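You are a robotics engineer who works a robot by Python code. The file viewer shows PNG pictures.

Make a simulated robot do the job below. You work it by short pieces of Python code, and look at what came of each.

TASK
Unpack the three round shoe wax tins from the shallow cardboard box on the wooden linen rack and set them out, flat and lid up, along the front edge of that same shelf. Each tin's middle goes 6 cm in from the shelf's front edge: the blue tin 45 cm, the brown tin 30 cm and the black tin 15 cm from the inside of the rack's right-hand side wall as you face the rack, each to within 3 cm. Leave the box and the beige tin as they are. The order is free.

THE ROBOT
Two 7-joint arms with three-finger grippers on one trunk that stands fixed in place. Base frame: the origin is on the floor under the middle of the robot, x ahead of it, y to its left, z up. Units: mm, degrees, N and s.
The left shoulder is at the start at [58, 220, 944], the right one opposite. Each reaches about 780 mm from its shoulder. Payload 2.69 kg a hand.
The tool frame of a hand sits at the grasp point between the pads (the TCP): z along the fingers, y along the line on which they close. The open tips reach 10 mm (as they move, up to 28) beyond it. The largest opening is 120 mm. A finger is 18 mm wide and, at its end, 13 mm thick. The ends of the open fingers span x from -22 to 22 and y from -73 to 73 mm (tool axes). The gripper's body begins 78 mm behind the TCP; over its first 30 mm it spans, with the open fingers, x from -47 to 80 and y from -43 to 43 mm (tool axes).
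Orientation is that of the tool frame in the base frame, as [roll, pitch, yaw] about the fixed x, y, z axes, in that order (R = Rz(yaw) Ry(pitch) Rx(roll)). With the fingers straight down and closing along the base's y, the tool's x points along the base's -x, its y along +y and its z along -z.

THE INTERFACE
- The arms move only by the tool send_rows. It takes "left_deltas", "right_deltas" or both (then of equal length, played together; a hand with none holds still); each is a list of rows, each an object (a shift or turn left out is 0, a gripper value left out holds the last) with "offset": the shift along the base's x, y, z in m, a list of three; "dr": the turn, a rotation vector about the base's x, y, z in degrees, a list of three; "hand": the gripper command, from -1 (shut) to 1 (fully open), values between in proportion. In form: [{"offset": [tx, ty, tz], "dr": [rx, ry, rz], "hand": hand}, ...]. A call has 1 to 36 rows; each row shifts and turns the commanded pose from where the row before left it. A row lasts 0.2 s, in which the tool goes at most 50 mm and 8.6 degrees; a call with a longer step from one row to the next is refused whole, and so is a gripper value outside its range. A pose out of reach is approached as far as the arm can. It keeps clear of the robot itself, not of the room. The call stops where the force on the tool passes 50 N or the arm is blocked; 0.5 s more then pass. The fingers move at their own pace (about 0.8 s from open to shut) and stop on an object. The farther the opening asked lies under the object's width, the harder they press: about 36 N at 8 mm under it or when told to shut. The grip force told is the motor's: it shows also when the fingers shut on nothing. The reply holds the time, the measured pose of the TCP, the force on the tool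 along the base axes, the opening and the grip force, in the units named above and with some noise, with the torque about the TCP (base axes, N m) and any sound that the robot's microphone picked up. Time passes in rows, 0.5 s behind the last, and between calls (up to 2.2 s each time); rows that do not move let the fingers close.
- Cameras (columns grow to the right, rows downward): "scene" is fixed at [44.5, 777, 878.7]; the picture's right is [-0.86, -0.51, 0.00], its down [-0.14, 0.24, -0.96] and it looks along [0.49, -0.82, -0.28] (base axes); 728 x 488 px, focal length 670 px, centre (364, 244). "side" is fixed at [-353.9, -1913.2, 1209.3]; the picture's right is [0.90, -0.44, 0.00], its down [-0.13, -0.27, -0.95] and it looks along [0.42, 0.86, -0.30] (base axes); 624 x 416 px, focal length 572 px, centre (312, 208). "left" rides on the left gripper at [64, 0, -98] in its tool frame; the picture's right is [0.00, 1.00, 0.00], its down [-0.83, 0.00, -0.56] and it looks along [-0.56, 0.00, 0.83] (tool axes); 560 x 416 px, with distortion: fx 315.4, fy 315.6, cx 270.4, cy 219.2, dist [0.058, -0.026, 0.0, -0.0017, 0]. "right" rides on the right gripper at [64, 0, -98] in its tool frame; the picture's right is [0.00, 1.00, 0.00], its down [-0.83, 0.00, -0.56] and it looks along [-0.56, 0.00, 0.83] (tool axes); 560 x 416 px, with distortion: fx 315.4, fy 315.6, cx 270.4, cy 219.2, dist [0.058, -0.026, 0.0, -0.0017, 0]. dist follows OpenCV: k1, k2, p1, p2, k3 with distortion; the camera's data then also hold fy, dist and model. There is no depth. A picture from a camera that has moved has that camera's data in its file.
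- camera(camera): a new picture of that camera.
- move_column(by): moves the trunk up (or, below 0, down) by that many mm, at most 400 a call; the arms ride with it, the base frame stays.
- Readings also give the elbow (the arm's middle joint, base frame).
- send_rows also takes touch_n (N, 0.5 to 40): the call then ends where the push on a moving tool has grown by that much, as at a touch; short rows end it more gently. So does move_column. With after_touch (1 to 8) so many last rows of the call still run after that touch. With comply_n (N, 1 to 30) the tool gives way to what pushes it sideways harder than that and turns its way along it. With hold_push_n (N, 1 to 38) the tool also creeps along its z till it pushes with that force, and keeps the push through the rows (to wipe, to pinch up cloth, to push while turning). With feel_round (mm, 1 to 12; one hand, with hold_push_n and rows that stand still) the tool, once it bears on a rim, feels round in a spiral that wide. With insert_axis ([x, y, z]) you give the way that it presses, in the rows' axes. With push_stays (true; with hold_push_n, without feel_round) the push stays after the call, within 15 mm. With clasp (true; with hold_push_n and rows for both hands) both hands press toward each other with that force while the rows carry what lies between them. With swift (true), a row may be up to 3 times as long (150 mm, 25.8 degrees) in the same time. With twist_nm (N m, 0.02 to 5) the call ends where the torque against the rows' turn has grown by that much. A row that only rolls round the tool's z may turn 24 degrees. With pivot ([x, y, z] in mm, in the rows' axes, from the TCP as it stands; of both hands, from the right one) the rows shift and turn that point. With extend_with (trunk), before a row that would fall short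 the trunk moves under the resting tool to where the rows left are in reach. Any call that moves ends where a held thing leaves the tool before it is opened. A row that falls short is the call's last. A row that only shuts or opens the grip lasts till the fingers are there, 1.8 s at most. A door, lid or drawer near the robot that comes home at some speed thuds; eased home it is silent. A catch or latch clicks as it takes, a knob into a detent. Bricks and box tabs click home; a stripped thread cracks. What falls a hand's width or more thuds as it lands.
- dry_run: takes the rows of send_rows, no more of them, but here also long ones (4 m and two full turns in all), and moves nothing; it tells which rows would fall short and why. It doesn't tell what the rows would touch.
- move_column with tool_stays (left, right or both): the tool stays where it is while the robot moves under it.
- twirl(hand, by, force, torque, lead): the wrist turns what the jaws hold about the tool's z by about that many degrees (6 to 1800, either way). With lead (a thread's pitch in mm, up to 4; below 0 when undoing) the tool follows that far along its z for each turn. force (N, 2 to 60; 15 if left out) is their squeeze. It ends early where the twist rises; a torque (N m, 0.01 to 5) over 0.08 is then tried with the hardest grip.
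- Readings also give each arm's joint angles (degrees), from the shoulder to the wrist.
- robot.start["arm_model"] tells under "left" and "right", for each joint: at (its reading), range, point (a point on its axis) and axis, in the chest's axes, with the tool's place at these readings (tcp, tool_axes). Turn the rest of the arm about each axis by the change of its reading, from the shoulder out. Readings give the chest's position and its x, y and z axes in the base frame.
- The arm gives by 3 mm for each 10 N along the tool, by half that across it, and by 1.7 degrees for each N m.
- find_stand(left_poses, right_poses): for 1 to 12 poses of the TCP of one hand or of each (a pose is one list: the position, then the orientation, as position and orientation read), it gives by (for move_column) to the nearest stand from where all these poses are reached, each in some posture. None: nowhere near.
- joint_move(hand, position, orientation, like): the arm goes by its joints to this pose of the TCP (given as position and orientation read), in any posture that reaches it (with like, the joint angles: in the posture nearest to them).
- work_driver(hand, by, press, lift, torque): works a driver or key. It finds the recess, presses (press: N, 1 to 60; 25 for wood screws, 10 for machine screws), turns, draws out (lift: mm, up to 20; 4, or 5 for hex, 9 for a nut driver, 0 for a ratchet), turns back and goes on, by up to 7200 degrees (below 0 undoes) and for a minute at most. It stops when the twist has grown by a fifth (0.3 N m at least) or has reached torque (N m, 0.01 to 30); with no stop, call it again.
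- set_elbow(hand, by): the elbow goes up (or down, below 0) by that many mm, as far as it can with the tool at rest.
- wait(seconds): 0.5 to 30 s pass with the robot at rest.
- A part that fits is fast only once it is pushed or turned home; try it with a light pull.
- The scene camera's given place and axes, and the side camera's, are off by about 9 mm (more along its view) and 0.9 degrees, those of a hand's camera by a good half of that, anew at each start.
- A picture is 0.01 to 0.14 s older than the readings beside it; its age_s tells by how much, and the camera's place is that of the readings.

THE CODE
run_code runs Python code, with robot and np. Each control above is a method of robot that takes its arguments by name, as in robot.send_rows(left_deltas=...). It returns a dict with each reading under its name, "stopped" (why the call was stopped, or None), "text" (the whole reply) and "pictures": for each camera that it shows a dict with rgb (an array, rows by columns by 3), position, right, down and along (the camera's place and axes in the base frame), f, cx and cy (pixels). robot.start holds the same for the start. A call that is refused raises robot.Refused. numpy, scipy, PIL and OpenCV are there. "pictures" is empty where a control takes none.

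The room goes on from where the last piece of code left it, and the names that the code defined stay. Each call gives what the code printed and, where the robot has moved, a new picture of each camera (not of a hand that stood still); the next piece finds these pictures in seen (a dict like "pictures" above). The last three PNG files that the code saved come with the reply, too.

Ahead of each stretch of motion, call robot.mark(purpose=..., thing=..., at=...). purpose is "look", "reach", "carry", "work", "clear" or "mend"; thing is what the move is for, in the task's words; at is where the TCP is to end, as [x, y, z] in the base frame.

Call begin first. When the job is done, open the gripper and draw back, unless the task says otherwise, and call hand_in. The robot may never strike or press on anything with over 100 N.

Request:
begin()

```text
The code runs in /workdir/runs/start0.
t: 0.0
left_position: [473.2, 194.2, 747.5]
left_orientation: [-180.0, 0.0, 180.0]
left_ft_force: [0.0, -0.1, -1.0]
left_wrist_torque: [-0.05, -0.04, 0.01]
left_opening: 120.1
left_gripper_force: 0.0
left_joint angles: [168.2, 0.6, 5.4, 96.0, -5.8, -43.2, 7.9]
left_elbow: [269.2, 217.4, 1144.7]
right_position: [492.0, -170.5, 757.5]
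right_orientation: [-179.9, 0.1, -180.0]
right_ft_force: [-0.1, -0.2, -0.5]
right_wrist_torque: [-0.02, -0.03, 0.01]
right_opening: 120.1
right_gripper_force: 0.0
right_joint angles: [164.6, 6.0, 16.3, 89.2, -20.6, -49.8, 21.3]
right_elbow: [279.8, -241.4, 1130.8]
trunk travel left (down, up): [-316.0, 122.0]
chest position: [41.0, 0.8, 953.1]
chest axes: [[0.8721, 0.0, -0.4893], [0.0, 1.0, 0.0], [0.4893, 0.0, 0.8721]]
at 0 s; pictures: scene, right, left, side
```

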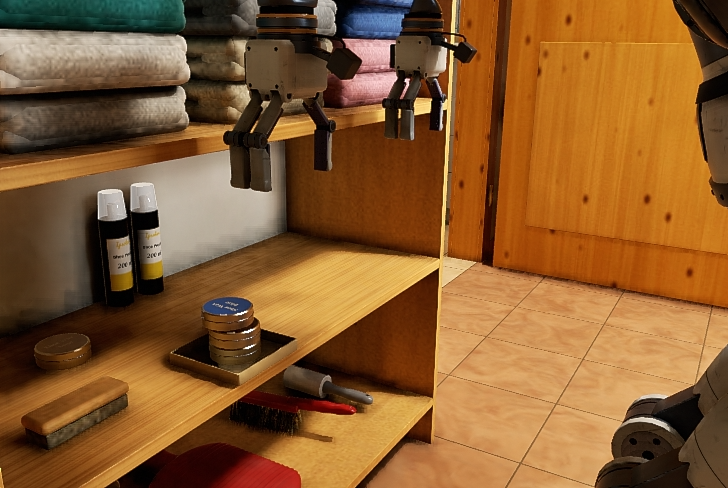

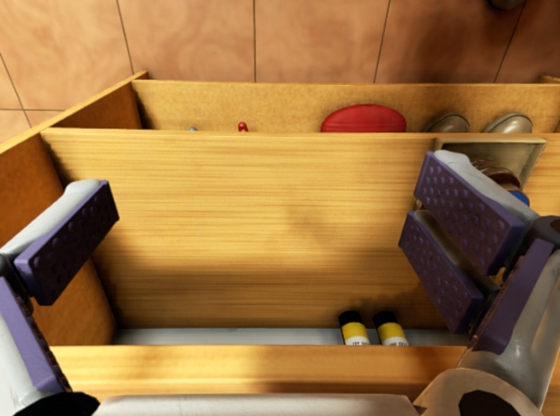

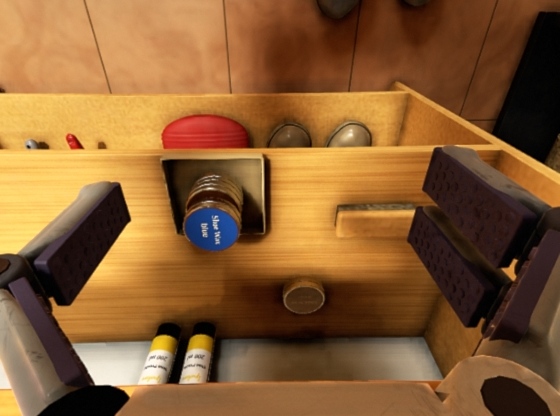

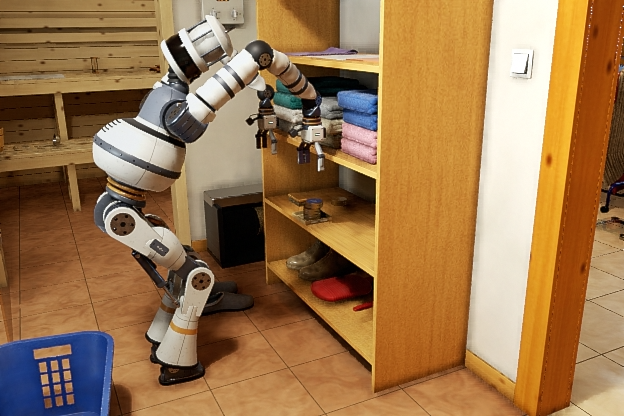

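```python
import cv2, json
from PIL import Image
S=robot.start
print(S.keys())
for k,p in S['pictures'].items():
    print(k,{a:(b if a!='rgb' else b.shape) for a,b in p.items()})
print(json.dumps(S['arm_model'],default=lambda o:np.array(o).tolist()))
def crop(p,box,s,name):
    im=Image.fromarray(np.array(p['rgb']).astype(np.uint8)).crop(box)
    im=im.resize((int(im.width*s),int(im.height*s)),Image.BICUBIC); im.save(name)
P=S['pictures']
crop(P['scene'],(150,270,320,400),6,'a.png')
crop(P['left'],(140,130,340,330),5,'b.png')
crop(P['side'],(250,150,400,290),6,'c.png')
```

```text
dict_keys(['stopped', 'text', 't', 'left_position', 'left_orientation', 'left_ft_force', 'left_wrist_torque', 'left_opening', 'left_gripper_force', 'left_joint angles', 'left_elbow', 'right_position', 'right_orientation', 'right_ft_force', 'right_wrist_torque', 'right_opening', 'right_gripper_force', 'right_joint angles', 'right_elbow', 'trunk travel left (down, up)', 'chest position', 'chest axes', 'pictures', 'arm_model'])
scene {'position': array([ 44.5, 777. , 878.7]), 'right': array([-0.8591, -0.5118,  0.    ]), 'down': array([-0.144 ,  0.2417, -0.9596]), 'along': array([ 0.4912, -0.8244, -0.2813]), 'f': 670.4, 'cx': 364.0, 'cy': 244.0, 'age_s': 0.051, 'rgb': (488, 728, 3)}
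right {'position': array([ 428.8, -170. ,  855.1]), 'right': array([-5.1e-03,  1.0e+00,  7.0e-04]), 'down': array([0.8307, 0.0038, 0.5567]), 'along': array([ 0.5567,  0.0034, -0.8308]), 'f': 315.4, 'cx': 270.4, 'cy': 219.2, 'fy': 315.6, 'dist': array([ 0.058 , -0.026 ,  0.    , -0.0017,  0.    ]), 'model': 'radial', 'age_s': 0.052, 'rgb': (416, 560, 3)}
left {'position': array([410.4, 196.6, 843.5]), 'right': array([0.0045, 1.    , 0.0011]), 'down': array([ 0.8318, -0.0044,  0.5552]), 'along': array([ 0.5552, -0.0017, -0.8318]), 'f': 315.4, 'cx': 270.4, 'cy': 219.2, 'fy': 315.6, 'dist': array([ 0.058 , -0.026 ,  0.    , -0.0017,  0.    ]), 'model': 'radial', 'age_s': 0.044, 'rgb': (416, 560, 3)}
side {'position': array([ -353.9, -1913.2,  1209.3]), 'right': array([ 0.8982, -0.4395,  0.    ]), 'down': array([-0.1337, -0.2733, -0.9526]), 'along': array([ 0.4187,  0.8557, -0.3042]), 'f': 571.5, 'cx': 312.0, 'cy': 208.0, 'age_s': 0.038, 'rgb': (416, 624, 3)}
{"left": {"at": [168.23, 0.56, 5.4, 95.98, -5.79, -43.23, 7.94], "range": [[-66.0, 170.0], [-23.0, 147.0], [-147.0, 147.0], [2.0, 144.0], [-164.0, 164.0], [-115.0, 115.0], [-172.0, 172.0]], "point": [[20.0, 154.2, 0.0], [20.0, 220.2, 0.0], [37.8, 221.1, 85.5], [107.0, 220.4, 279.3], [197.2, 212.3, 280.2], [370.5, 195.0, 224.8], [397.5, 195.0, 176.8]], "axis": [[0.0, -1.0, 0.0], [-0.979, 0.0, 0.2041], [-0.2041, -0.0098, -0.9789], [0.0901, 0.9955, -0.0287], [-0.9482, 0.0946, 0.3032], [-0.1204, -0.9904, -0.0676], [-0.4896, 0.0, 0.8719]], "slides": [false, false, false, false, false, false, false], "tcp": [478.4, 195.0, 32.6], "tool_axes": [[-0.8719, -0.0001, -0.4896], [-0.0001, 1.0, -0.0001], [0.4896, 0.0, -0.8719]]}, "right": {"at": [164.59, 5.99, 16.32, 89.24, -20.63, -49.79, 21.34], "range": [[-66.0, 170.0], [-23.0, 147.0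], [-147.0, 147.0], [2.0, 144.0], [-164.0, 164.0], [-115.0, 115.0], [-172.0, 172.0]], "point": [[20.0, -154.2, 0.0], [20.0, -220.2, 0.0], [43.1, -229.3, 83.8], [123.4, -242.7, 272.8], [211.1, -221.9, 281.6], [382.2, -171.0, 242.5], [409.2, -171.0, 194.6]], "axis": [[0.0, -1.0, 0.0], [0.964, 0.0, -0.2657], [0.2643, -0.1044, 0.9588], [-0.2443, 0.9545, 0.1713], [0.9364, 0.2781, -0.2139], [0.3173, -0.9314, 0.1785], [0.4902, 0.0, -0.8716]], "slides": [false, false, false, false, false, false, false], "tcp": [490.3, -171.0, 50.4], "tool_axes": [[-0.8716, -0.0003, -0.4902], [-0.0002, 1.0, -0.0001], [0.4902, 0.0, -0.8716]]}}
at 0 s; pictures: a.png, b.png, c.png
```

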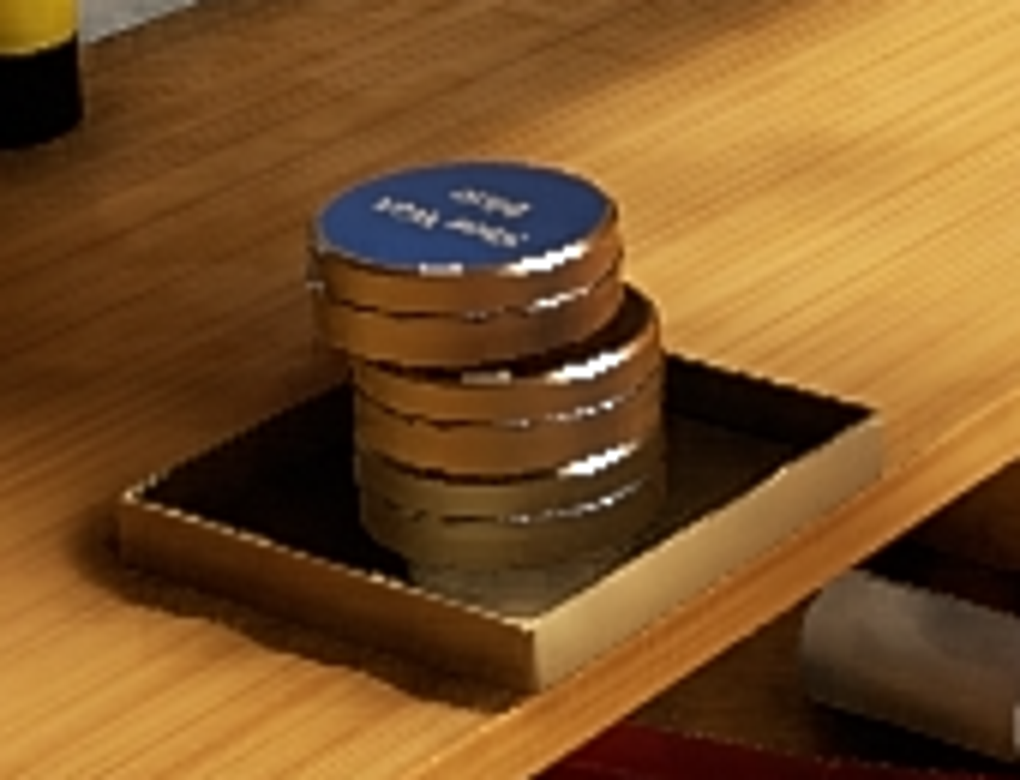

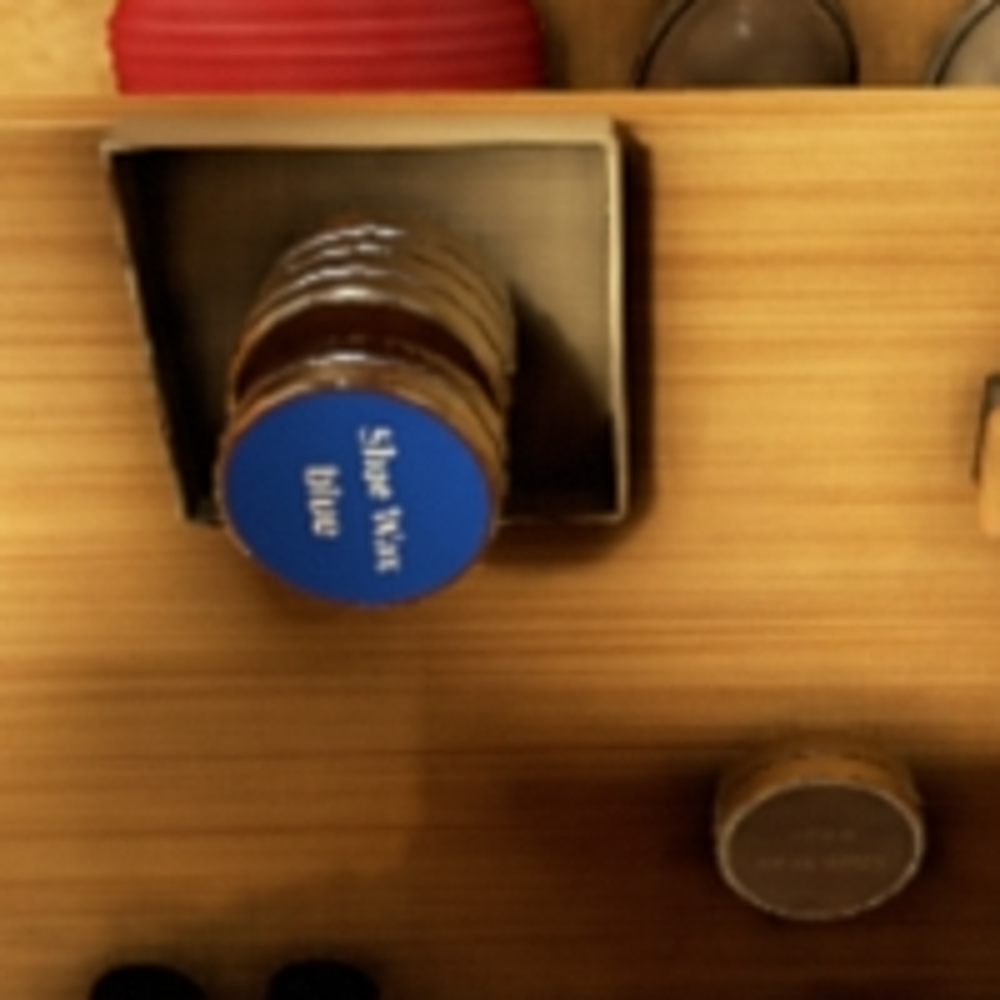

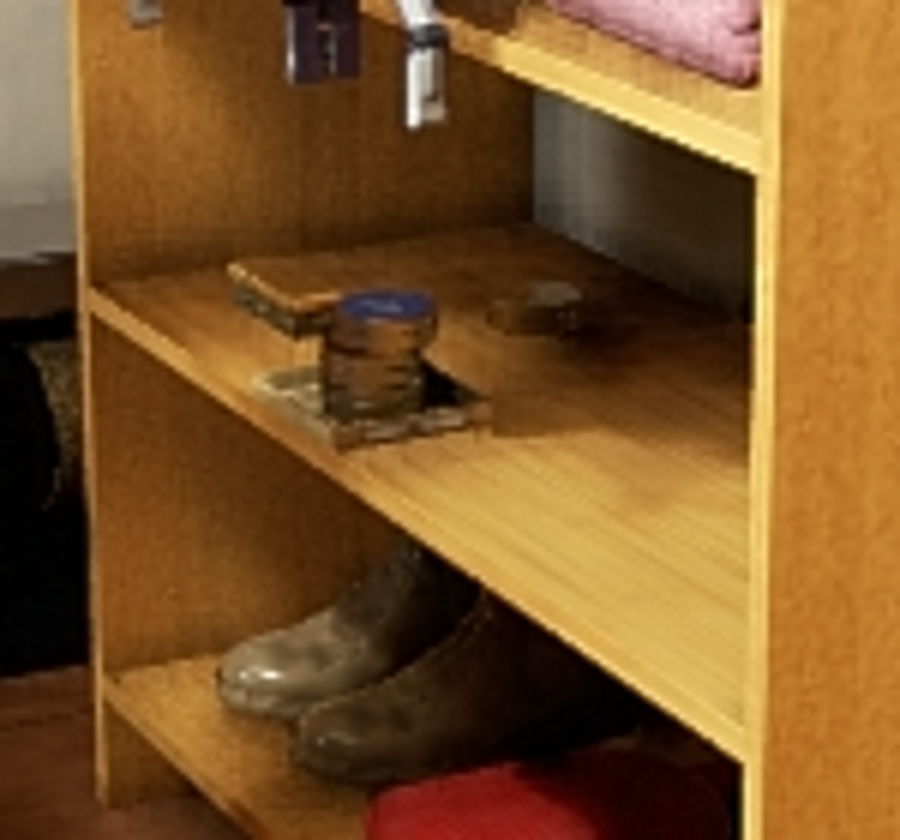

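```python
crop(P['scene'],(0,0,728,488),2,'a.png')
crop(P['right'],(0,0,560,416),2.5,'b.png')
crop(P['left'],(0,0,560,416),2.5,'c.png')
```

```text
at 0 s; pictures: a.png, b.png, c.png
```

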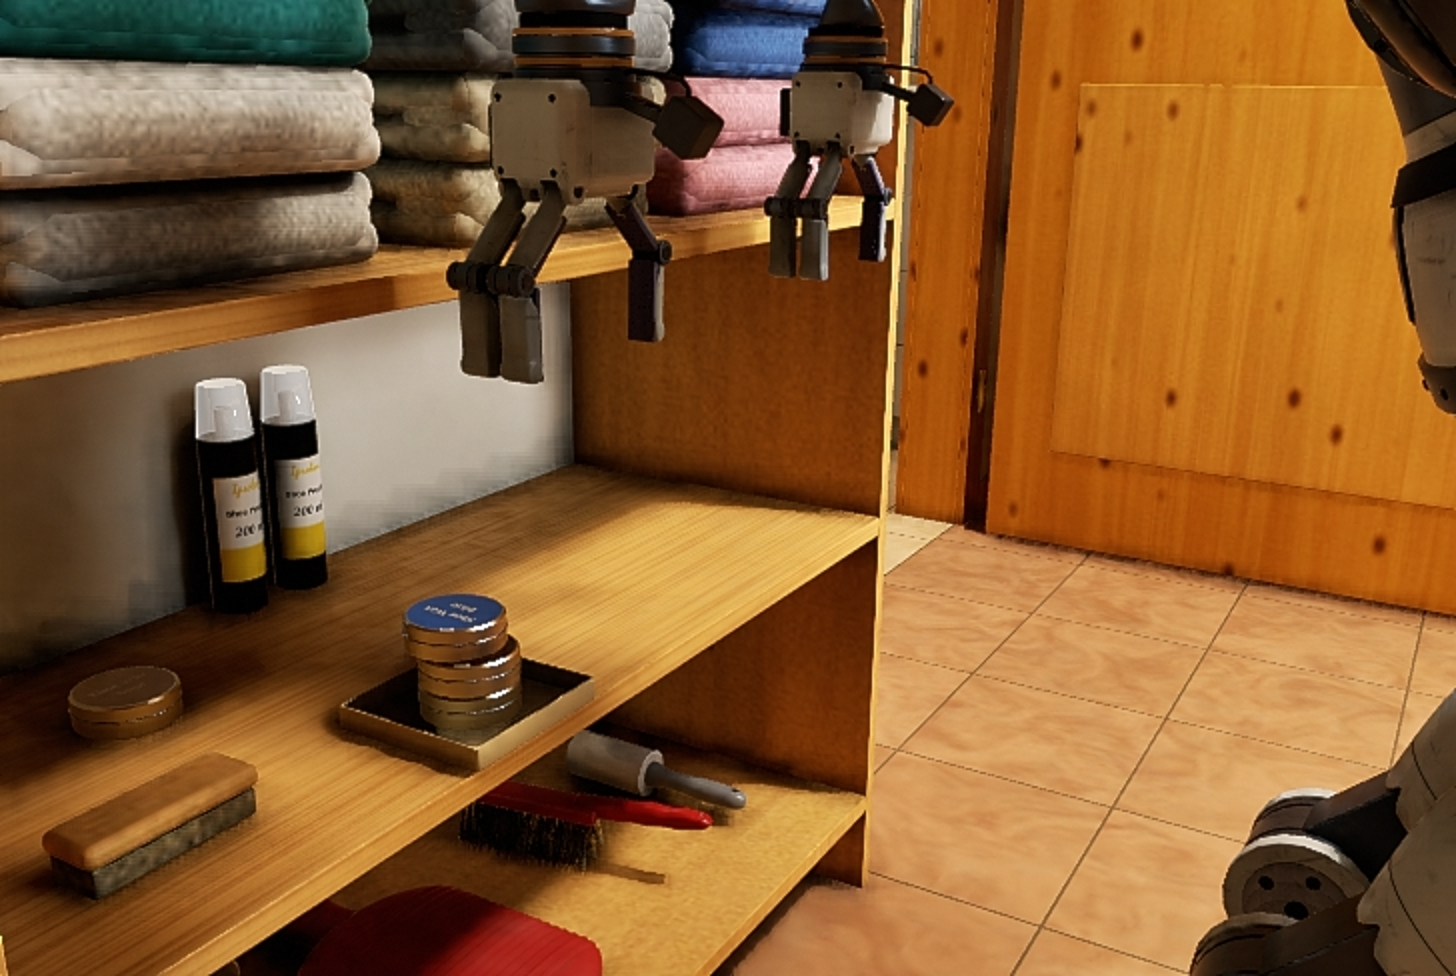

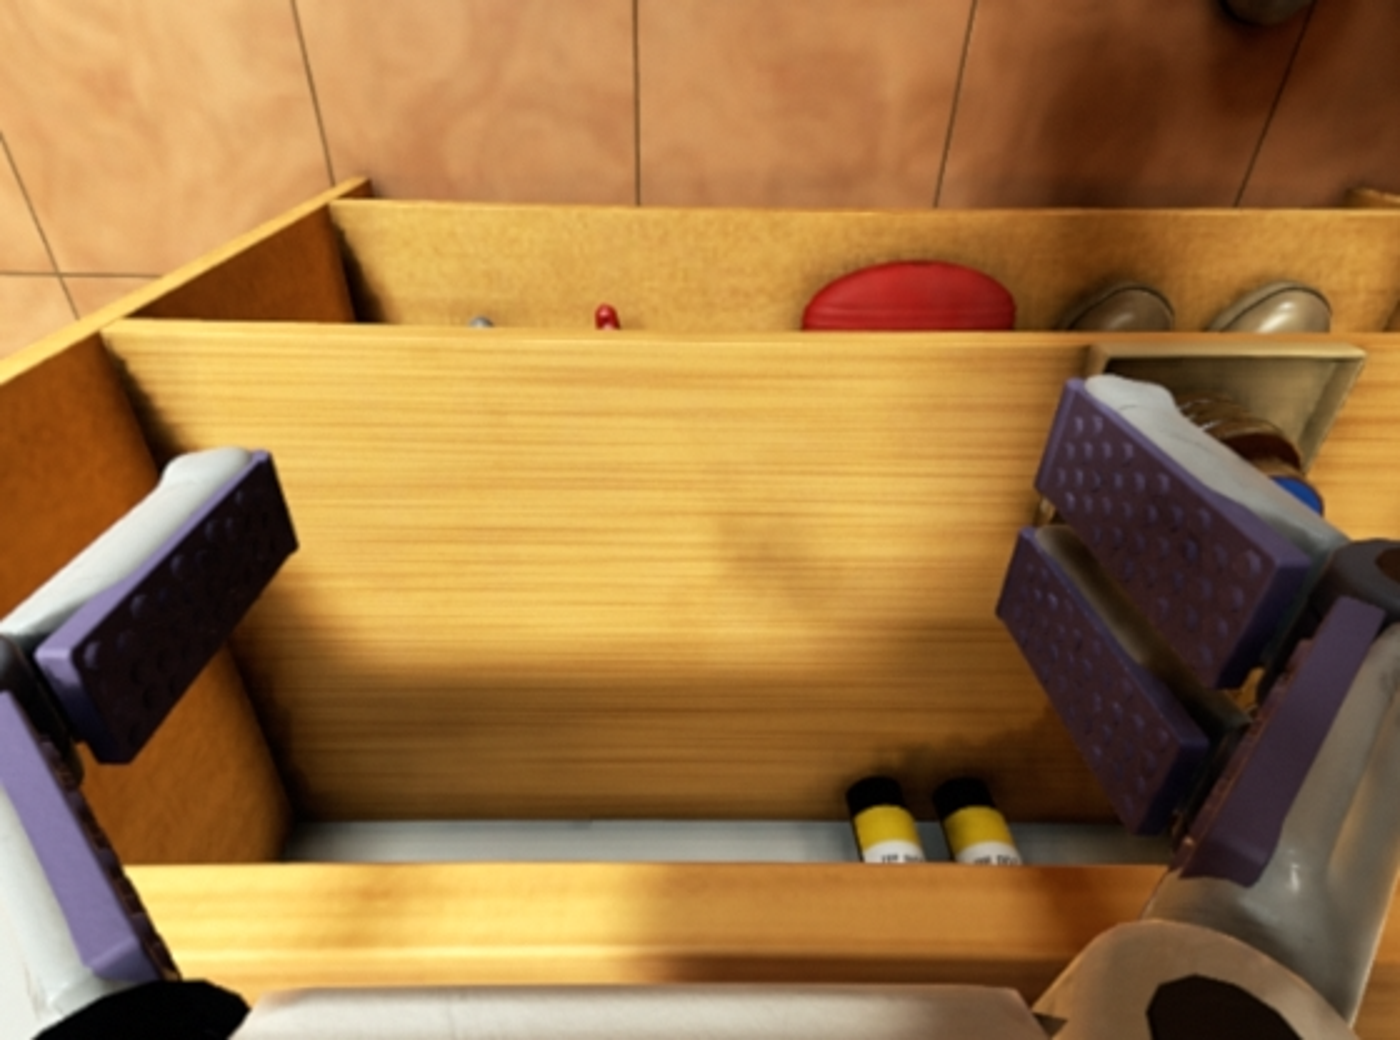

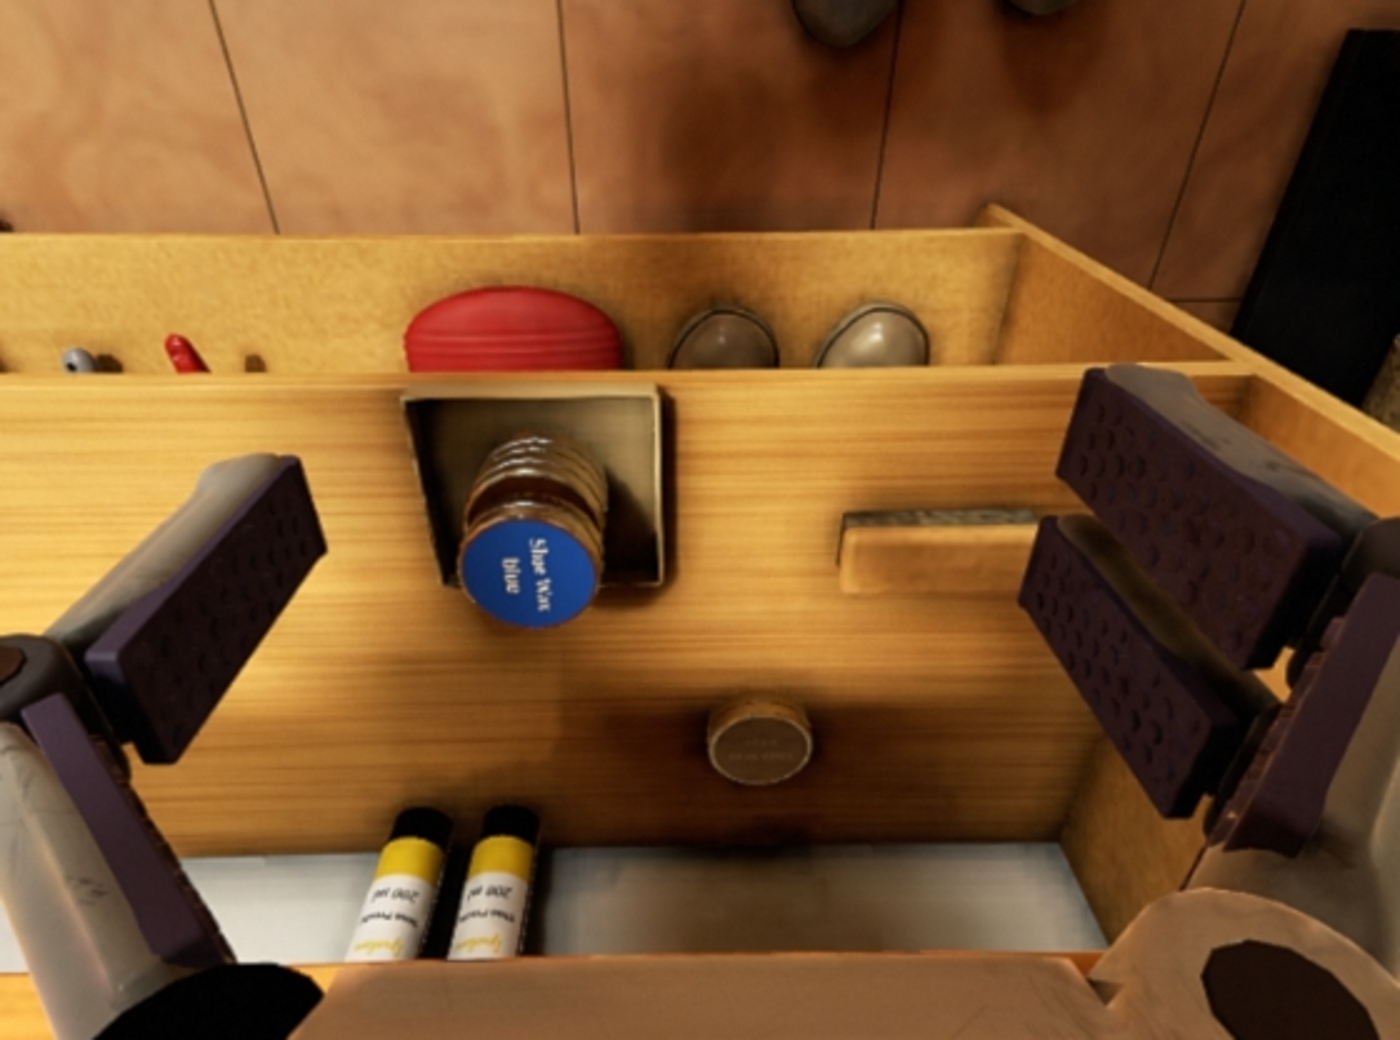

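```python
from scipy.spatial.transform import Rotation as Rot
from scipy.optimize import least_squares
def ray(p,u,v):
    K=np.array([[p['f'],0,p['cx']],[0,p.get('fy',p['f']),p['cy']],[0,0,1.]])
    d=np.array(p.get('dist',np.zeros(5)),float)
    x,y=cv2.undistortPoints(np.array([[[u,v]]],float),K,d)[0,0]
    r=x*np.array(p['right'])+y*np.array(p['down'])+np.array(p['along'])
    return np.array(p['position'],float),r/np.linalg.norm(r)
def proj(p,X):
    X=np.atleast_2d(np.array(X,float))-p['position']
    c=np.stack([X@p['right'],X@p['down'],X@p['along']],1)
    K=np.array([[p['f'],0,p['cx']],[0,p.get('fy',p['f']),p['cy']],[0,0,1.]])
    d=np.array(p.get('dist',np.zeros(5)),float)
    return cv2.projectPoints(c,np.zeros(3),np.zeros(3),K,d)[0][:,0]
def tri(obs):
    A=np.zeros((3,3));b=np.zeros(3);rs=[]
    for p,u,v in obs:
        o,r=ray(p,u,v);M=np.eye(3)-np.outer(r,r);A+=M;b+=M@o;rs.append((o,M))
    X=np.linalg.solve(A,b)
    return X.round(1),[round(np.linalg.norm(M@(X-o)),1) for o,M in rs]
def onz(p,u,v,z):
    o,r=ray(p,u,v);return o+r*(z-o[2])/r[2]
sc,L,R_,sd=P['scene'],P['left'],P['right'],P['side']
def cs(x,y): return (150+x/6-.5,270+y/6-.5)
def cl(x,y): return (140+x/5-.5,130+y/5-.5)
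def cd(x,y): return (250+x/6-.5,150+y/6-.5)
def f2(x,y,s): return (x/s-.5,y/s-.5)
pts={
'blue':[(sc,*cs(465,215)),(L,*cl(360,495)),(sd,*cd(385,304))],
'boxFL':[(sc,*cs(535,622)),(L,*cl(614,142)),(R_,*f2(1366,353,2.5))],
'boxFR':[(sc,*cs(880,412)),(L,*cl(103,147)),(sd,*cd(336,428))],
'boxBL':[(sc,*cs(120,497)),(L,*cl(626,519))],
'shelfFR':[(sc,*f2(879,518,2)),(R_,*f2(101,331,2.5)),(sd,*cd(750,745))],
'shelfBR':[(sc,*f2(577,463,2)),(R_,*f2(296,821,2.5))],
'shelfFL':[(L,*f2(1253,375,2.5)),(sd,*cd(90,287))],
'shelfBL':[(L,*f2(1059,841,2.5)),(sd,*cd(533,222))],
'beige':[(sc,*f2(124,688,2)),(L,*cl(820,848)),(sd,*cd(535,296))],
'lowFR':[(sc,*f2(865,797,2)),(R_,*f2(330,204,2.5))],
'footFR':[(sc,*f2(863,886,2)),(R_,*f2(370,179,2.5))],
}
for k,o in pts.items(): print(k,*tri(o))
crop(P['side'],(230,0,500,416),3,'a.png')
crop(P['scene'],(380,60,480,300),5,'b.png')
crop(P['right'],(0,50,200,200),6,'c.png')
```

```text
blue [648.8 122.  523.6] [np.float64(12.3), np.float64(9.3), np.float64(4.6)]
boxFL [575.3 183.8 467. ] [np.float64(12.7), np.float64(6.9), np.float64(8.3)]
boxFR [579.8  55.3 464.9] [np.float64(12.0), np.float64(8.6), np.float64(5.2)]
boxBL [691.2 191.9 475.8] [np.float64(9.9), np.float64(9.9)]
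shelfFR [ 583.2 -465.5  444. ] [np.float64(17.5), np.float64(13.1), np.float64(6.2)]
shelfBR [ 989.8 -473.4  444. ] [np.float64(15.2), np.float64(15.2)]
shelfFL [574.6 500.  438.9] [np.float64(3.2), np.float64(3.2)]
shelfBL [972.1 503.9 438.6] [np.float64(4.9), np.float64(4.9)]
beige [839.9 253.2 469.3] [np.float64(14.8), np.float64(10.3), np.float64(5.2)]
lowFR [ 581.7 -453.9  130.4] [np.float64(17.4), np.float64(17.4)]
footFR [ 580.9 -455.8   16.8] [np.float64(18.0), np.float64(18.0)]
at 0 s; pictures: a.png, b.png, c.png
```

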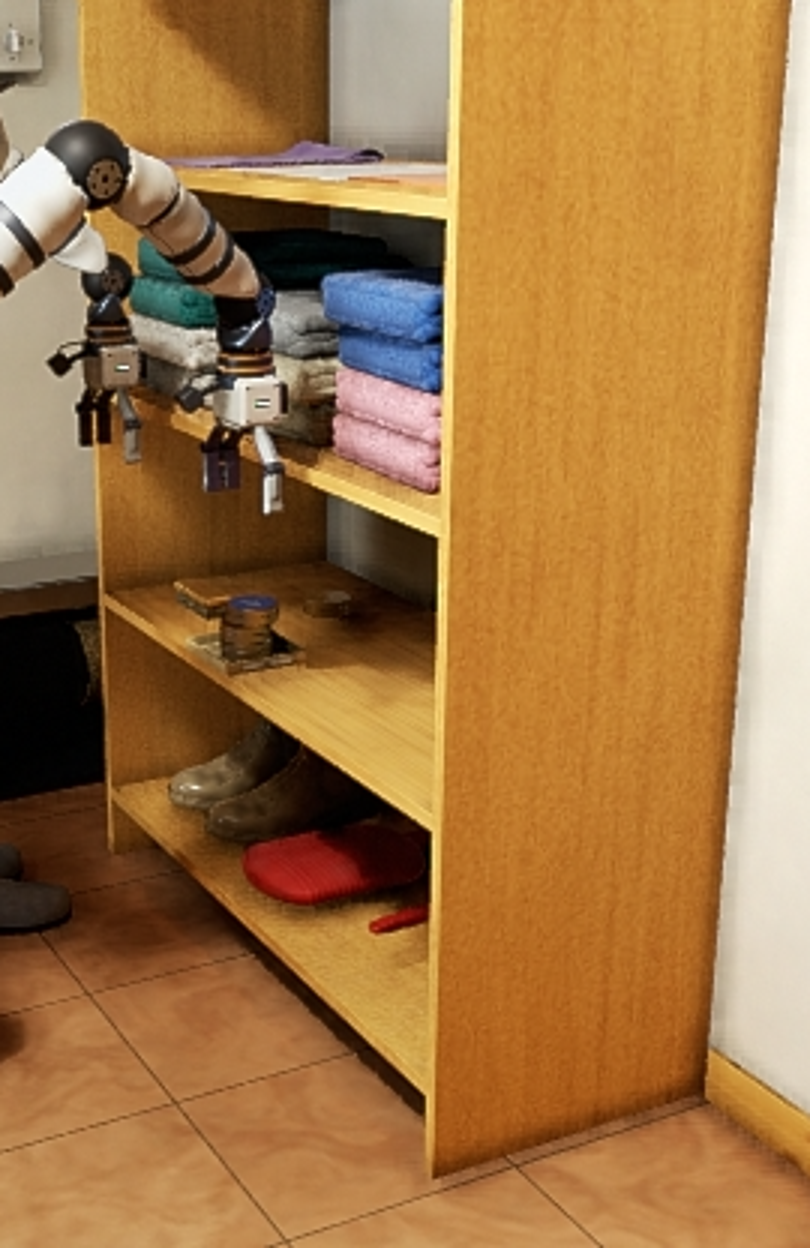

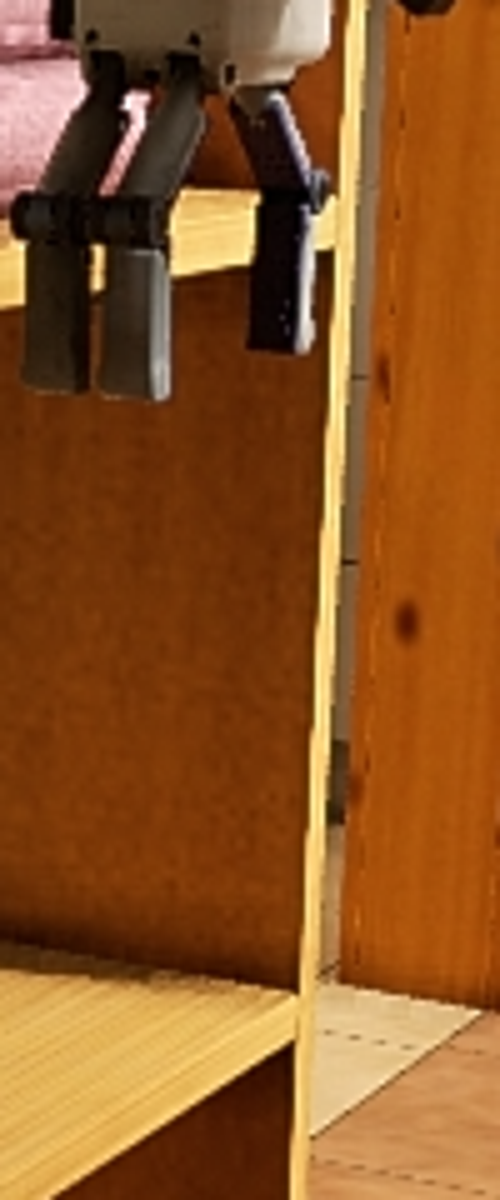

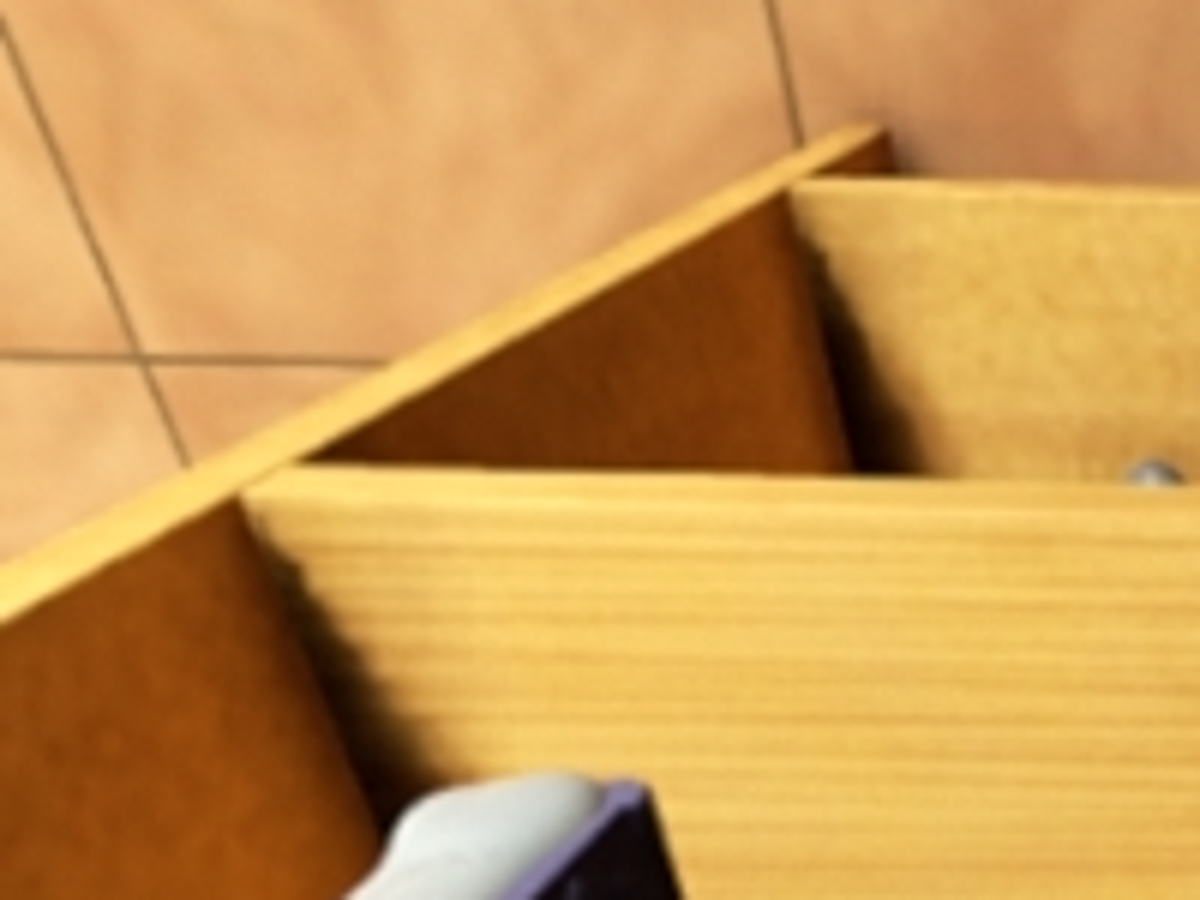

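```python
crop(P['scene'],(210,110,350,200),8,'a.png')
crop(P['side'],(240,100,340,180),10,'b.png')
crop(P['right'],(410,120,560,220),8,'c.png')
for h in ('left','right'):
    t=np.array(S[h+'_position'])
    for d in ([22,73,-10],[-22,73,-10],[9,-60,-10],[-9,-60,-10],[0,66,-10],[0,-66,-10]):
        print(h,d,((proj(sc,t+d)+.5-[210,110])*8).round(),((proj(sd,t+d)+.5-[240,100])*10).round())
```

```text
left [22, 73, -10] [[242. 662.]] [[252. 457.]]
left [-22, 73, -10] [[517. 700.]] [[152. 466.]]
left [9, -60, -10] [[914. 509.]] [[346. 520.]]
left [-9, -60, -10] [[1018.  521.]] [[304. 524.]]
left [0, 66, -10] [[413. 670.]] [[209. 464.]]
left [0, -66, -10] [[988. 509.]] [[331. 525.]]
right [22, 73, -10] [[1476.  245.]] [[674. 606.]]
right [-22, 73, -10] [[1691.  262.]] [[563. 618.]]
right [9, -60, -10] [[1843.  175.]] [[809. 689.]]
right [-9, -60, -10] [[1924.  181.]] [[761. 695.]]
right [0, 66, -10] [[1600.  249.]] [[627. 616.]]
right [0, -66, -10] [[1895.  175.]] [[793. 696.]]
at 0 s; pictures: a.png, b.png, c.png
```

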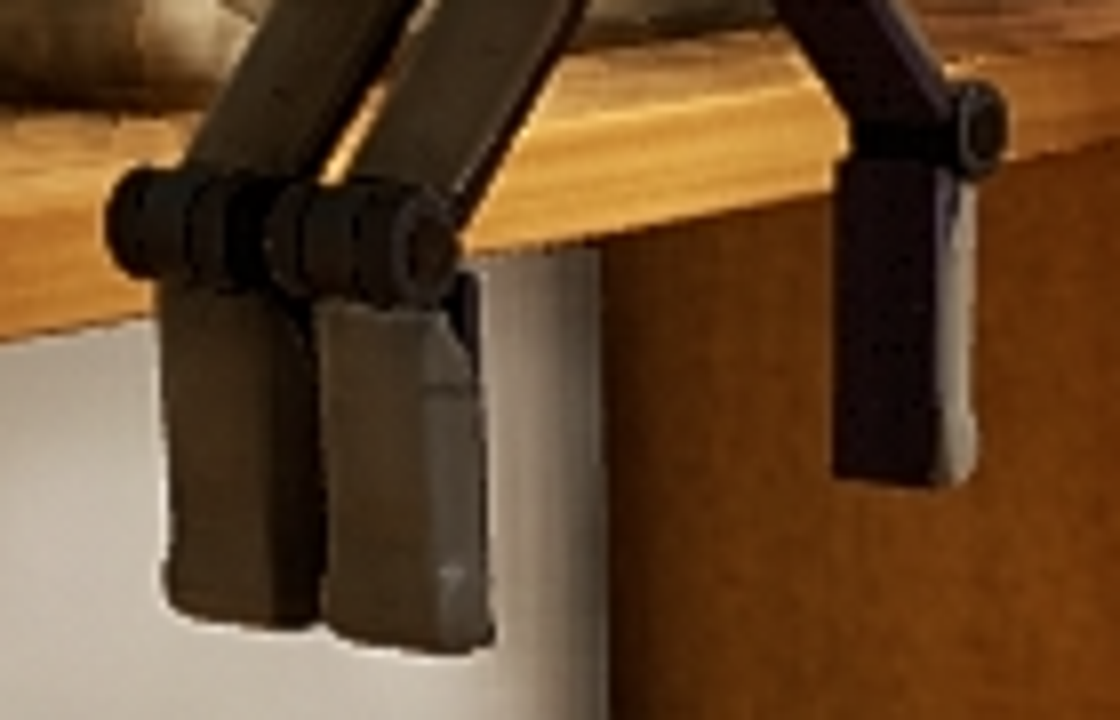

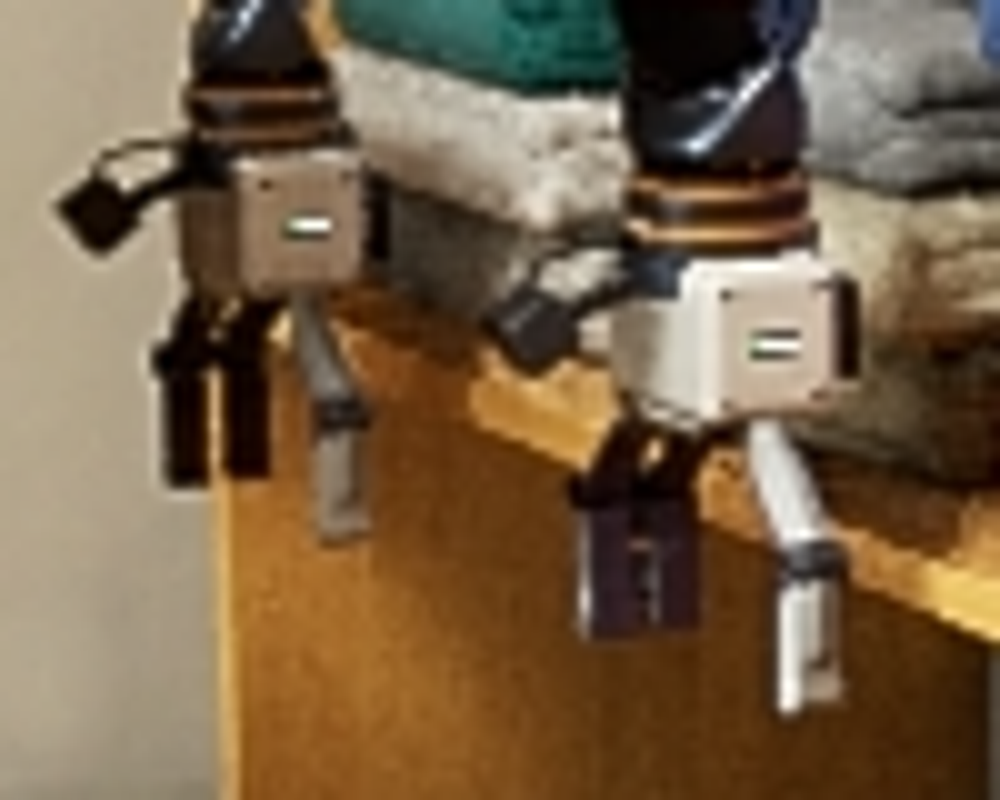

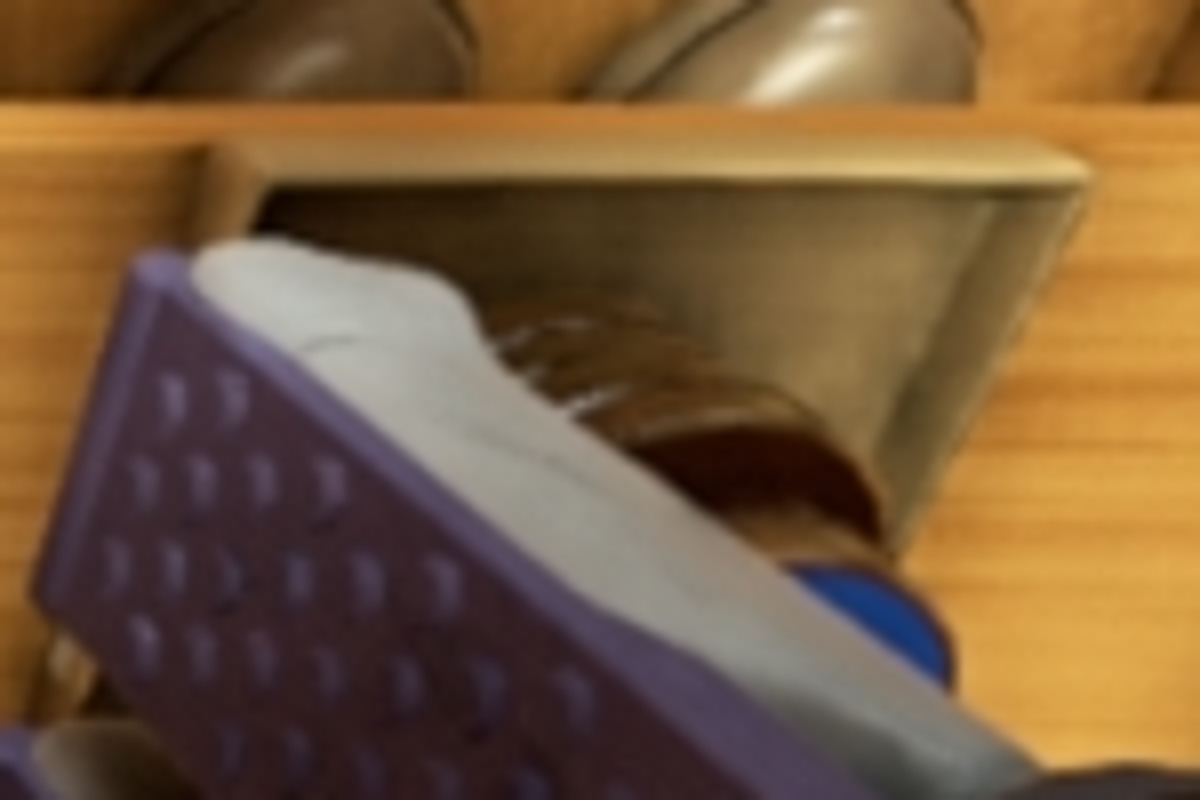

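```python
def adj(p,d):
    q=dict(p);Rm=Rot.from_rotvec(np.radians(d[3:6])).as_matrix()
    B=np.stack([p['right'],p['down'],p['along']],1)
    B2=B@Rm
    q['position']=np.array(p['position'])+B@d[:3];q['right'],q['down'],q['along']=B2.T
    return q
def cc(x0,y0,s): return lambda x,y:(x0+x/s-.5,y0+y/s-.5)
s8=cc(210,110,8);s5=cc(380,60,5);d10=cc(240,100,10);r8=cc(410,120,8);r6=cc(0,50,6);d3=cc(230,0,3);h=cc(0,0,2.5);s2=cc(0,0,2)
tl=np.array(S['left_position']);tr=np.array(S['right_position'])
names=['xf','yr','yl','dep','zs','zu','th','zl','yaw','bx0','bx1','by0','by1','bh','ux','uy','uz','gx','gy','gz']
x0=np.array([575,-465,500,400,440,780,22,110,0,578,690,55,188,22,648,122,520,840,253,465.])
def model(v):
    m=dict(zip(names,v));c,s=np.cos(np.radians(m['yaw'])),np.sin(np.radians(m['yaw']))
    def W(dx,y,z): return np.array([m['xf']+c*dx-s*y,s*dx+c*y,z])
    def Bx(x,y,z): return W(x-m['xf'],y,z)
    O=[]
    def a(X,*obs,sig=1.):
        for cam,uv in obs: O.append((cam,np.array(X,float),np.array(uv),sig))
    zs=m['zs'];zb=zs+m['bh']
    a([m['ux'],m['uy'],m['uz']],('scene',cs(465,215)),('left',cl(360,497)),('side',cd(385,304)))
    a([m['gx'],m['gy'],m['gz']],('scene',s2(124,688)),('left',cl(820,848)),('side',cd(535,296)))
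    a(Bx(m['bx0'],m['by1'],zb),('scene',cs(535,624)),('left',cl(616,140)),('right',r8(1095,168)))
    a(Bx(m['bx0'],m['by1'],zs),('scene',cs(535,692)),('left',cl(610,116)),('right',r8(1035,138)))
    a(Bx(m['bx0'],m['by0'],zb),('scene',cs(882,412)),('left',cl(101,146)),('side',cd(336,428)),('right',r8(255,172)))
    a(Bx(m['bx1'],m['by1'],zb),('scene',cs(120,497)),('left',cl(627,521)))
    a(Bx(m['bx1'],m['by0'],zb),('left',cl(186,525)),('side',cd(492,405)))
    a(W(0,m['yr'],zs),('scene',s5(298,993)),('right',r6(238,494)),('side',cd(750,742)))
    a(W(0,m['yr'],zs-m['th']),('scene',s5(295,1042)),('right',r6(298,462)),('side',cd(748,768)))
    a(W(m['dep'],m['yr'],zs),('scene',s2(577,463)),('right',h(296,821)))
    a(W(0,m['yl'],zs),('left',h(1253,375)),('side',cd(90,287)))
    a(W(0,m['yl'],zs-m['th']),('left',h(1230,360)),('side',cd(90,308)))
    a(W(m['dep'],m['yl'],zs),('left',h(1059,841)),('side',cd(533,222)))
    a(W(0,m['yr'],m['zl']),('scene',s2(865,797)),('right',r6(787,190)))
    a(W(0,m['yl'],m['zl']),('left',h(1024,232)),('side',cd(105,680)))
    a(W(0,m['yr'],0),('scene',s2(863,886)),('right',r6(888,128)),('side',d3(428,1172)))
    a(W(0,m['yl'],0),('left',h(985,206)),('side',cd(108,808)))
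    a(W(0,m['yr'],m['zu']),('scene',s5(336,198)),('side',cd(760,150)))
    a(W(0,m['yr'],m['zu']-m['th']),('scene',s5(333,250)),('side',cd(758,177)))
    for d,uv in (([22,73,-10],s8(165,608)),([-22,73,-10],s8(440,655)),([9,-60,-10],s8(834,478)),([-9,-60,-10],s8(938,488))): a(tl+d,('scene',uv))
    for d,uv in (([22,73,-10],s5(22,389)),([-22,73,-10],s5(153,402)),([9,-60,-10],s5(248,350)),([-9,-60,-10],s5(298,354))): a(tr+d,('scene',uv))
    a(tl+[0,-73,-10],('side',d10(348,543)));a(tr+[0,-73,-10],('side',d10(818,712)))
    a(tl+[0,60,-10],('side',d10(220,485)));a(tr+[0,60,-10],('side',d10(647,636)))
    for t,cam,uvs in ((tl,'left',[(297,457),(326,550),(1087,370),(1057,472),(1040,518),(1019,601)]),(tr,'right',[(268,452),(297,547),(1067,380),(1036,482),(1022,529),(996,612)])):
        for d,uv in zip(([-9,-60,-10],[9,-60,-10],[-22,60,-10],[-4,60,-10],[4,60,-10],[22,60,-10]),uvs): a(t+d,(cam,h(*uv)),sig=4)
    return O
cams=['scene','side','left','right']
def res(x,show=False):
    C={c:adj(P[c],x[6*i:6*i+6]) for i,c in enumerate(cams)}
    r=[]
    for cam,X,uv,sig in model(x[24:]):
        e=proj(C[cam],X)[0]-uv; r+=list(e/sig)
        if show: print(cam,X.round(),e.round(1))
    for i,c in enumerate(cams):
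        k=1 if i<2 else .55
        r+=list(x[6*i:6*i+3]/(7*k))+list(x[6*i+3:6*i+6]/(.6*k))
    return np.array(r)
sol=least_squares(res,np.r_[np.zeros(24),x0])
res(sol.x,True)
sdv=np.sqrt(np.diag(np.linalg.inv(sol.jac.T@sol.jac)))
print(sol.x[:24].reshape(4,6).round(2))
for n,v,s in zip(names,sol.x[24:],sdv[24:]): print(n,round(v,1),round(s,1))
D={c:sol.x[6*i:6*i+6] for i,c in enumerate(cams)}
M=dict(zip(names,sol.x[24:]))
```

```text
scene [641. 119. 524.] [0.3 0. ]
left [641. 119. 524.] [0.2 0.3]
side [641. 119. 524.] [-0.   0.4]
scene [833. 250. 469.] [0.3 0.3]
left [833. 250. 469.] [0.3 0.4]
side [833. 250. 469.] [ 0.3 -0.1]
scene [570. 183. 465.] [-0.7  0.5]
left [570. 183. 465.] [-0.6  0.2]
right [570. 183. 465.] [0.7 0.5]
scene [570. 183. 448.] [-0.2  0.7]
left [570. 183. 448.] [ 0.9 -0. ]
right [570. 183. 448.] [-1.1 -0.4]
scene [570.  51. 465.] [ 0.3 -0.1]
left [570.  51. 465.] [ 0.3 -0.6]
side [570.  51. 465.] [-0.1  0.5]
right [570.  51. 465.] [-0.1  0. ]
scene [693. 183. 465.] [ 0.2 -0.2]
left [693. 183. 465.] [-0.9 -0.1]
left [693.  52. 465.] [ 0.1 -0.1]
side [693.  52. 465.] [ 0.8 -0.2]
scene [ 571. -465.  448.] [0.1 0.2]
right [ 571. -465.  448.] [-0.5  0.6]
side [ 571. -465.  448.] [-0.3 -1.1]
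scene [ 571. -465.  427.] [ 0.3 -0.1]
right [ 571. -465.  427.] [-0.9  0.6]
side [ 571. -465.  427.] [-0.2  0.5]
scene [ 966. -464.  448.] [ 0. -0.]
right [ 966. -464.  448.] [ 0.5 -0.8]
left [570. 497. 448.] [ 0.5 -0. ]
side [570. 497. 448.] [-0.1 -0. ]
left [570. 497. 427.] [0.3 0.2]
side [570. 497. 427.] [0.1 0.8]
left [965. 498. 448.] [-0.1  0.7]
side [965. 498. 448.] [-0.1  0.1]
scene [ 571. -465.  117.] [ 0.3 -0.1]
right [ 571. -465.  117.] [ 0.6 -0.3]
left [570. 497. 117.] [ 0.1 -0.1]
side [570. 497. 117.] [-0.1 -0.3]
scene [ 571. -465.    0.] [-1.   0.6]
right [ 571. -465.    0.] [0.9 0.4]
side [ 571. -465.    0.] [-0.9 -0.1]
left [570. 497.   0.] [-1.4 -0.4]
side [570. 497.   0.] [0.2 0.3]
scene [ 571. -465.  779.] [ 0.4 -0.1]
side [ 571. -465.  779.] [ 0.4 -1.3]
scene [ 571. -465.  757.] [0.5 0.4]
side [ 571. -465.  757.] [0.6 0.9]
scene [495. 267. 738.] [0.4 0.7]
scene [451. 267. 738.] [-0.1 -0.1]
scene [482. 134. 738.] [-0.1 -0.6]
scene [464. 134. 738.] [-0.4 -0.3]
scene [514. -98. 748.] [-0.4 -0.2]
scene [470. -98. 748.] [-0.2 -0.4]
scene [ 501. -230.  748.] [-0.2 -0.4]
scene [ 483. -230.  748.] [-0.1 -0.4]
side [473. 121. 738.] [-0.1  0.1]
side [ 492. -244.  748.] [-0.4  0.1]
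side [473. 254. 738.] [ 0.2 -0.1]
side [ 492. -110.  748.] [-0.2 -0.3]
left [464. 134. 738.] [-0.9 -1.7]
left [482. 134. 738.] [-0.5 -0.6]
left [451. 254. 738.] [-0.1 -1.1]
left [469. 254. 738.] [-1.2  1.4]
left [477. 254. 738.] [0.5 0.1]
left [495. 254. 738.] [-1.2  1.2]
right [ 483. -230.  748.] [-1.1 -1.5]
right [ 501. -230.  748.] [-0.2 -0.4]
right [ 470. -110.  748.] [ 1.9 -2. ]
right [ 488. -110.  748.] [0.7 0.7]
right [ 496. -110.  748.] [ 1. -1.]
right [ 514. -110.  748.] [0.9 0.1]
[[ 1.260e+00  2.290e+00 -1.282e+01 -2.700e-01  8.900e-01 -6.400e-01]
 [-1.620e+00 -4.210e+00  8.500e-01  1.000e-02 -1.100e-01  6.000e-01]
 [-2.520e+00  8.700e-01 -6.810e+00 -2.400e-01 -4.000e-02  1.700e-01]
 [ 1.620e+00 -5.100e-01 -3.260e+00 -2.800e-01  2.000e-01 -2.200e-01]]
xf 570.8 1.2
yr -465.0 1.8
yl 497.3 2.3
dep 394.4 2.2
zs 448.1 1.1
zu 778.7 1.5
th 21.2 1.2
zl 116.9 2.4
yaw 0.1 0.1
bx0 570.5 0.9
bx1 693.1 1.5
by0 51.4 1.2
by1 183.0 1.1
bh 16.7 1.0
ux 641.3 1.9
uy 118.7 1.6
uz 523.9 1.9
gx 832.9 2.8
gy 250.2 1.9
gz 469.4 2.1
at 0 s; pictures: none, as the robot has not moved
```

```python
np.set_printoptions(suppress=True,precision=2)
C={c:adj(P[c],D[c]) for c in cams}
def circ(c,r,n=90):
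    a=np.linspace(0,2*np.pi,n);return np.array(c)+np.stack([r*np.cos(a),r*np.sin(a),0*a],1)
def overlay(p,box,s,curves,name,gam=1):
    im=Image.fromarray((255*(np.array(p['rgb'])/255.)**gam).astype(np.uint8)).crop(box)
    im=np.array(im.resize((int(im.width*s),int(im.height*s)),Image.BICUBIC))
    for cv_,col in curves:
        uv=(proj(p,cv_)+.5-box[:2])*s
        for u,v in uv:
            if abs(u)<1e4 and abs(v)<1e4: cv2.circle(im,(int(round(u)),int(round(v))),1,col,-1)
    Image.fromarray(im).save(name)
for uv in [cl(222,495),cl(500,495),cl(360,385),cl(365,607)]: print(onz(C['left'],*uv,524))
for uv in [cs(310,220),cs(620,205),cs(470,160),cs(460,270)]: print(onz(C['scene'],*uv,524))
r=33.5
cur=[(circ([641,118.7,524],r),(0,255,0)),(circ([641,118.7,499.5],r),(0,255,0)),(circ([631,117,499.5],r),(255,0,255)),(circ([631,117,475],r),(0,255,255)),(circ([631,117,450.5],r),(255,255,255))]
overlay(C['scene'],(180,285,290,385),9,cur,'a.png',.7)
overlay(C['left'],(160,150,280,270),8,cur,'b.png',.7)
overlay(C['side'],(285,185,340,235),16,cur,'c.png',.7)
```

```text
[639.89  83.87 524.  ]
[640.56 153.83 524.  ]
[607.58 122.13 524.  ]
[676.82 115.77 524.  ]
[670.15 140.54 524.  ]
[615.19  94.6  524.  ]
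[664.68  90.95 524.  ]
[620.45 145.   524.  ]
at 0 s; pictures: a.png, b.png, c.png
```

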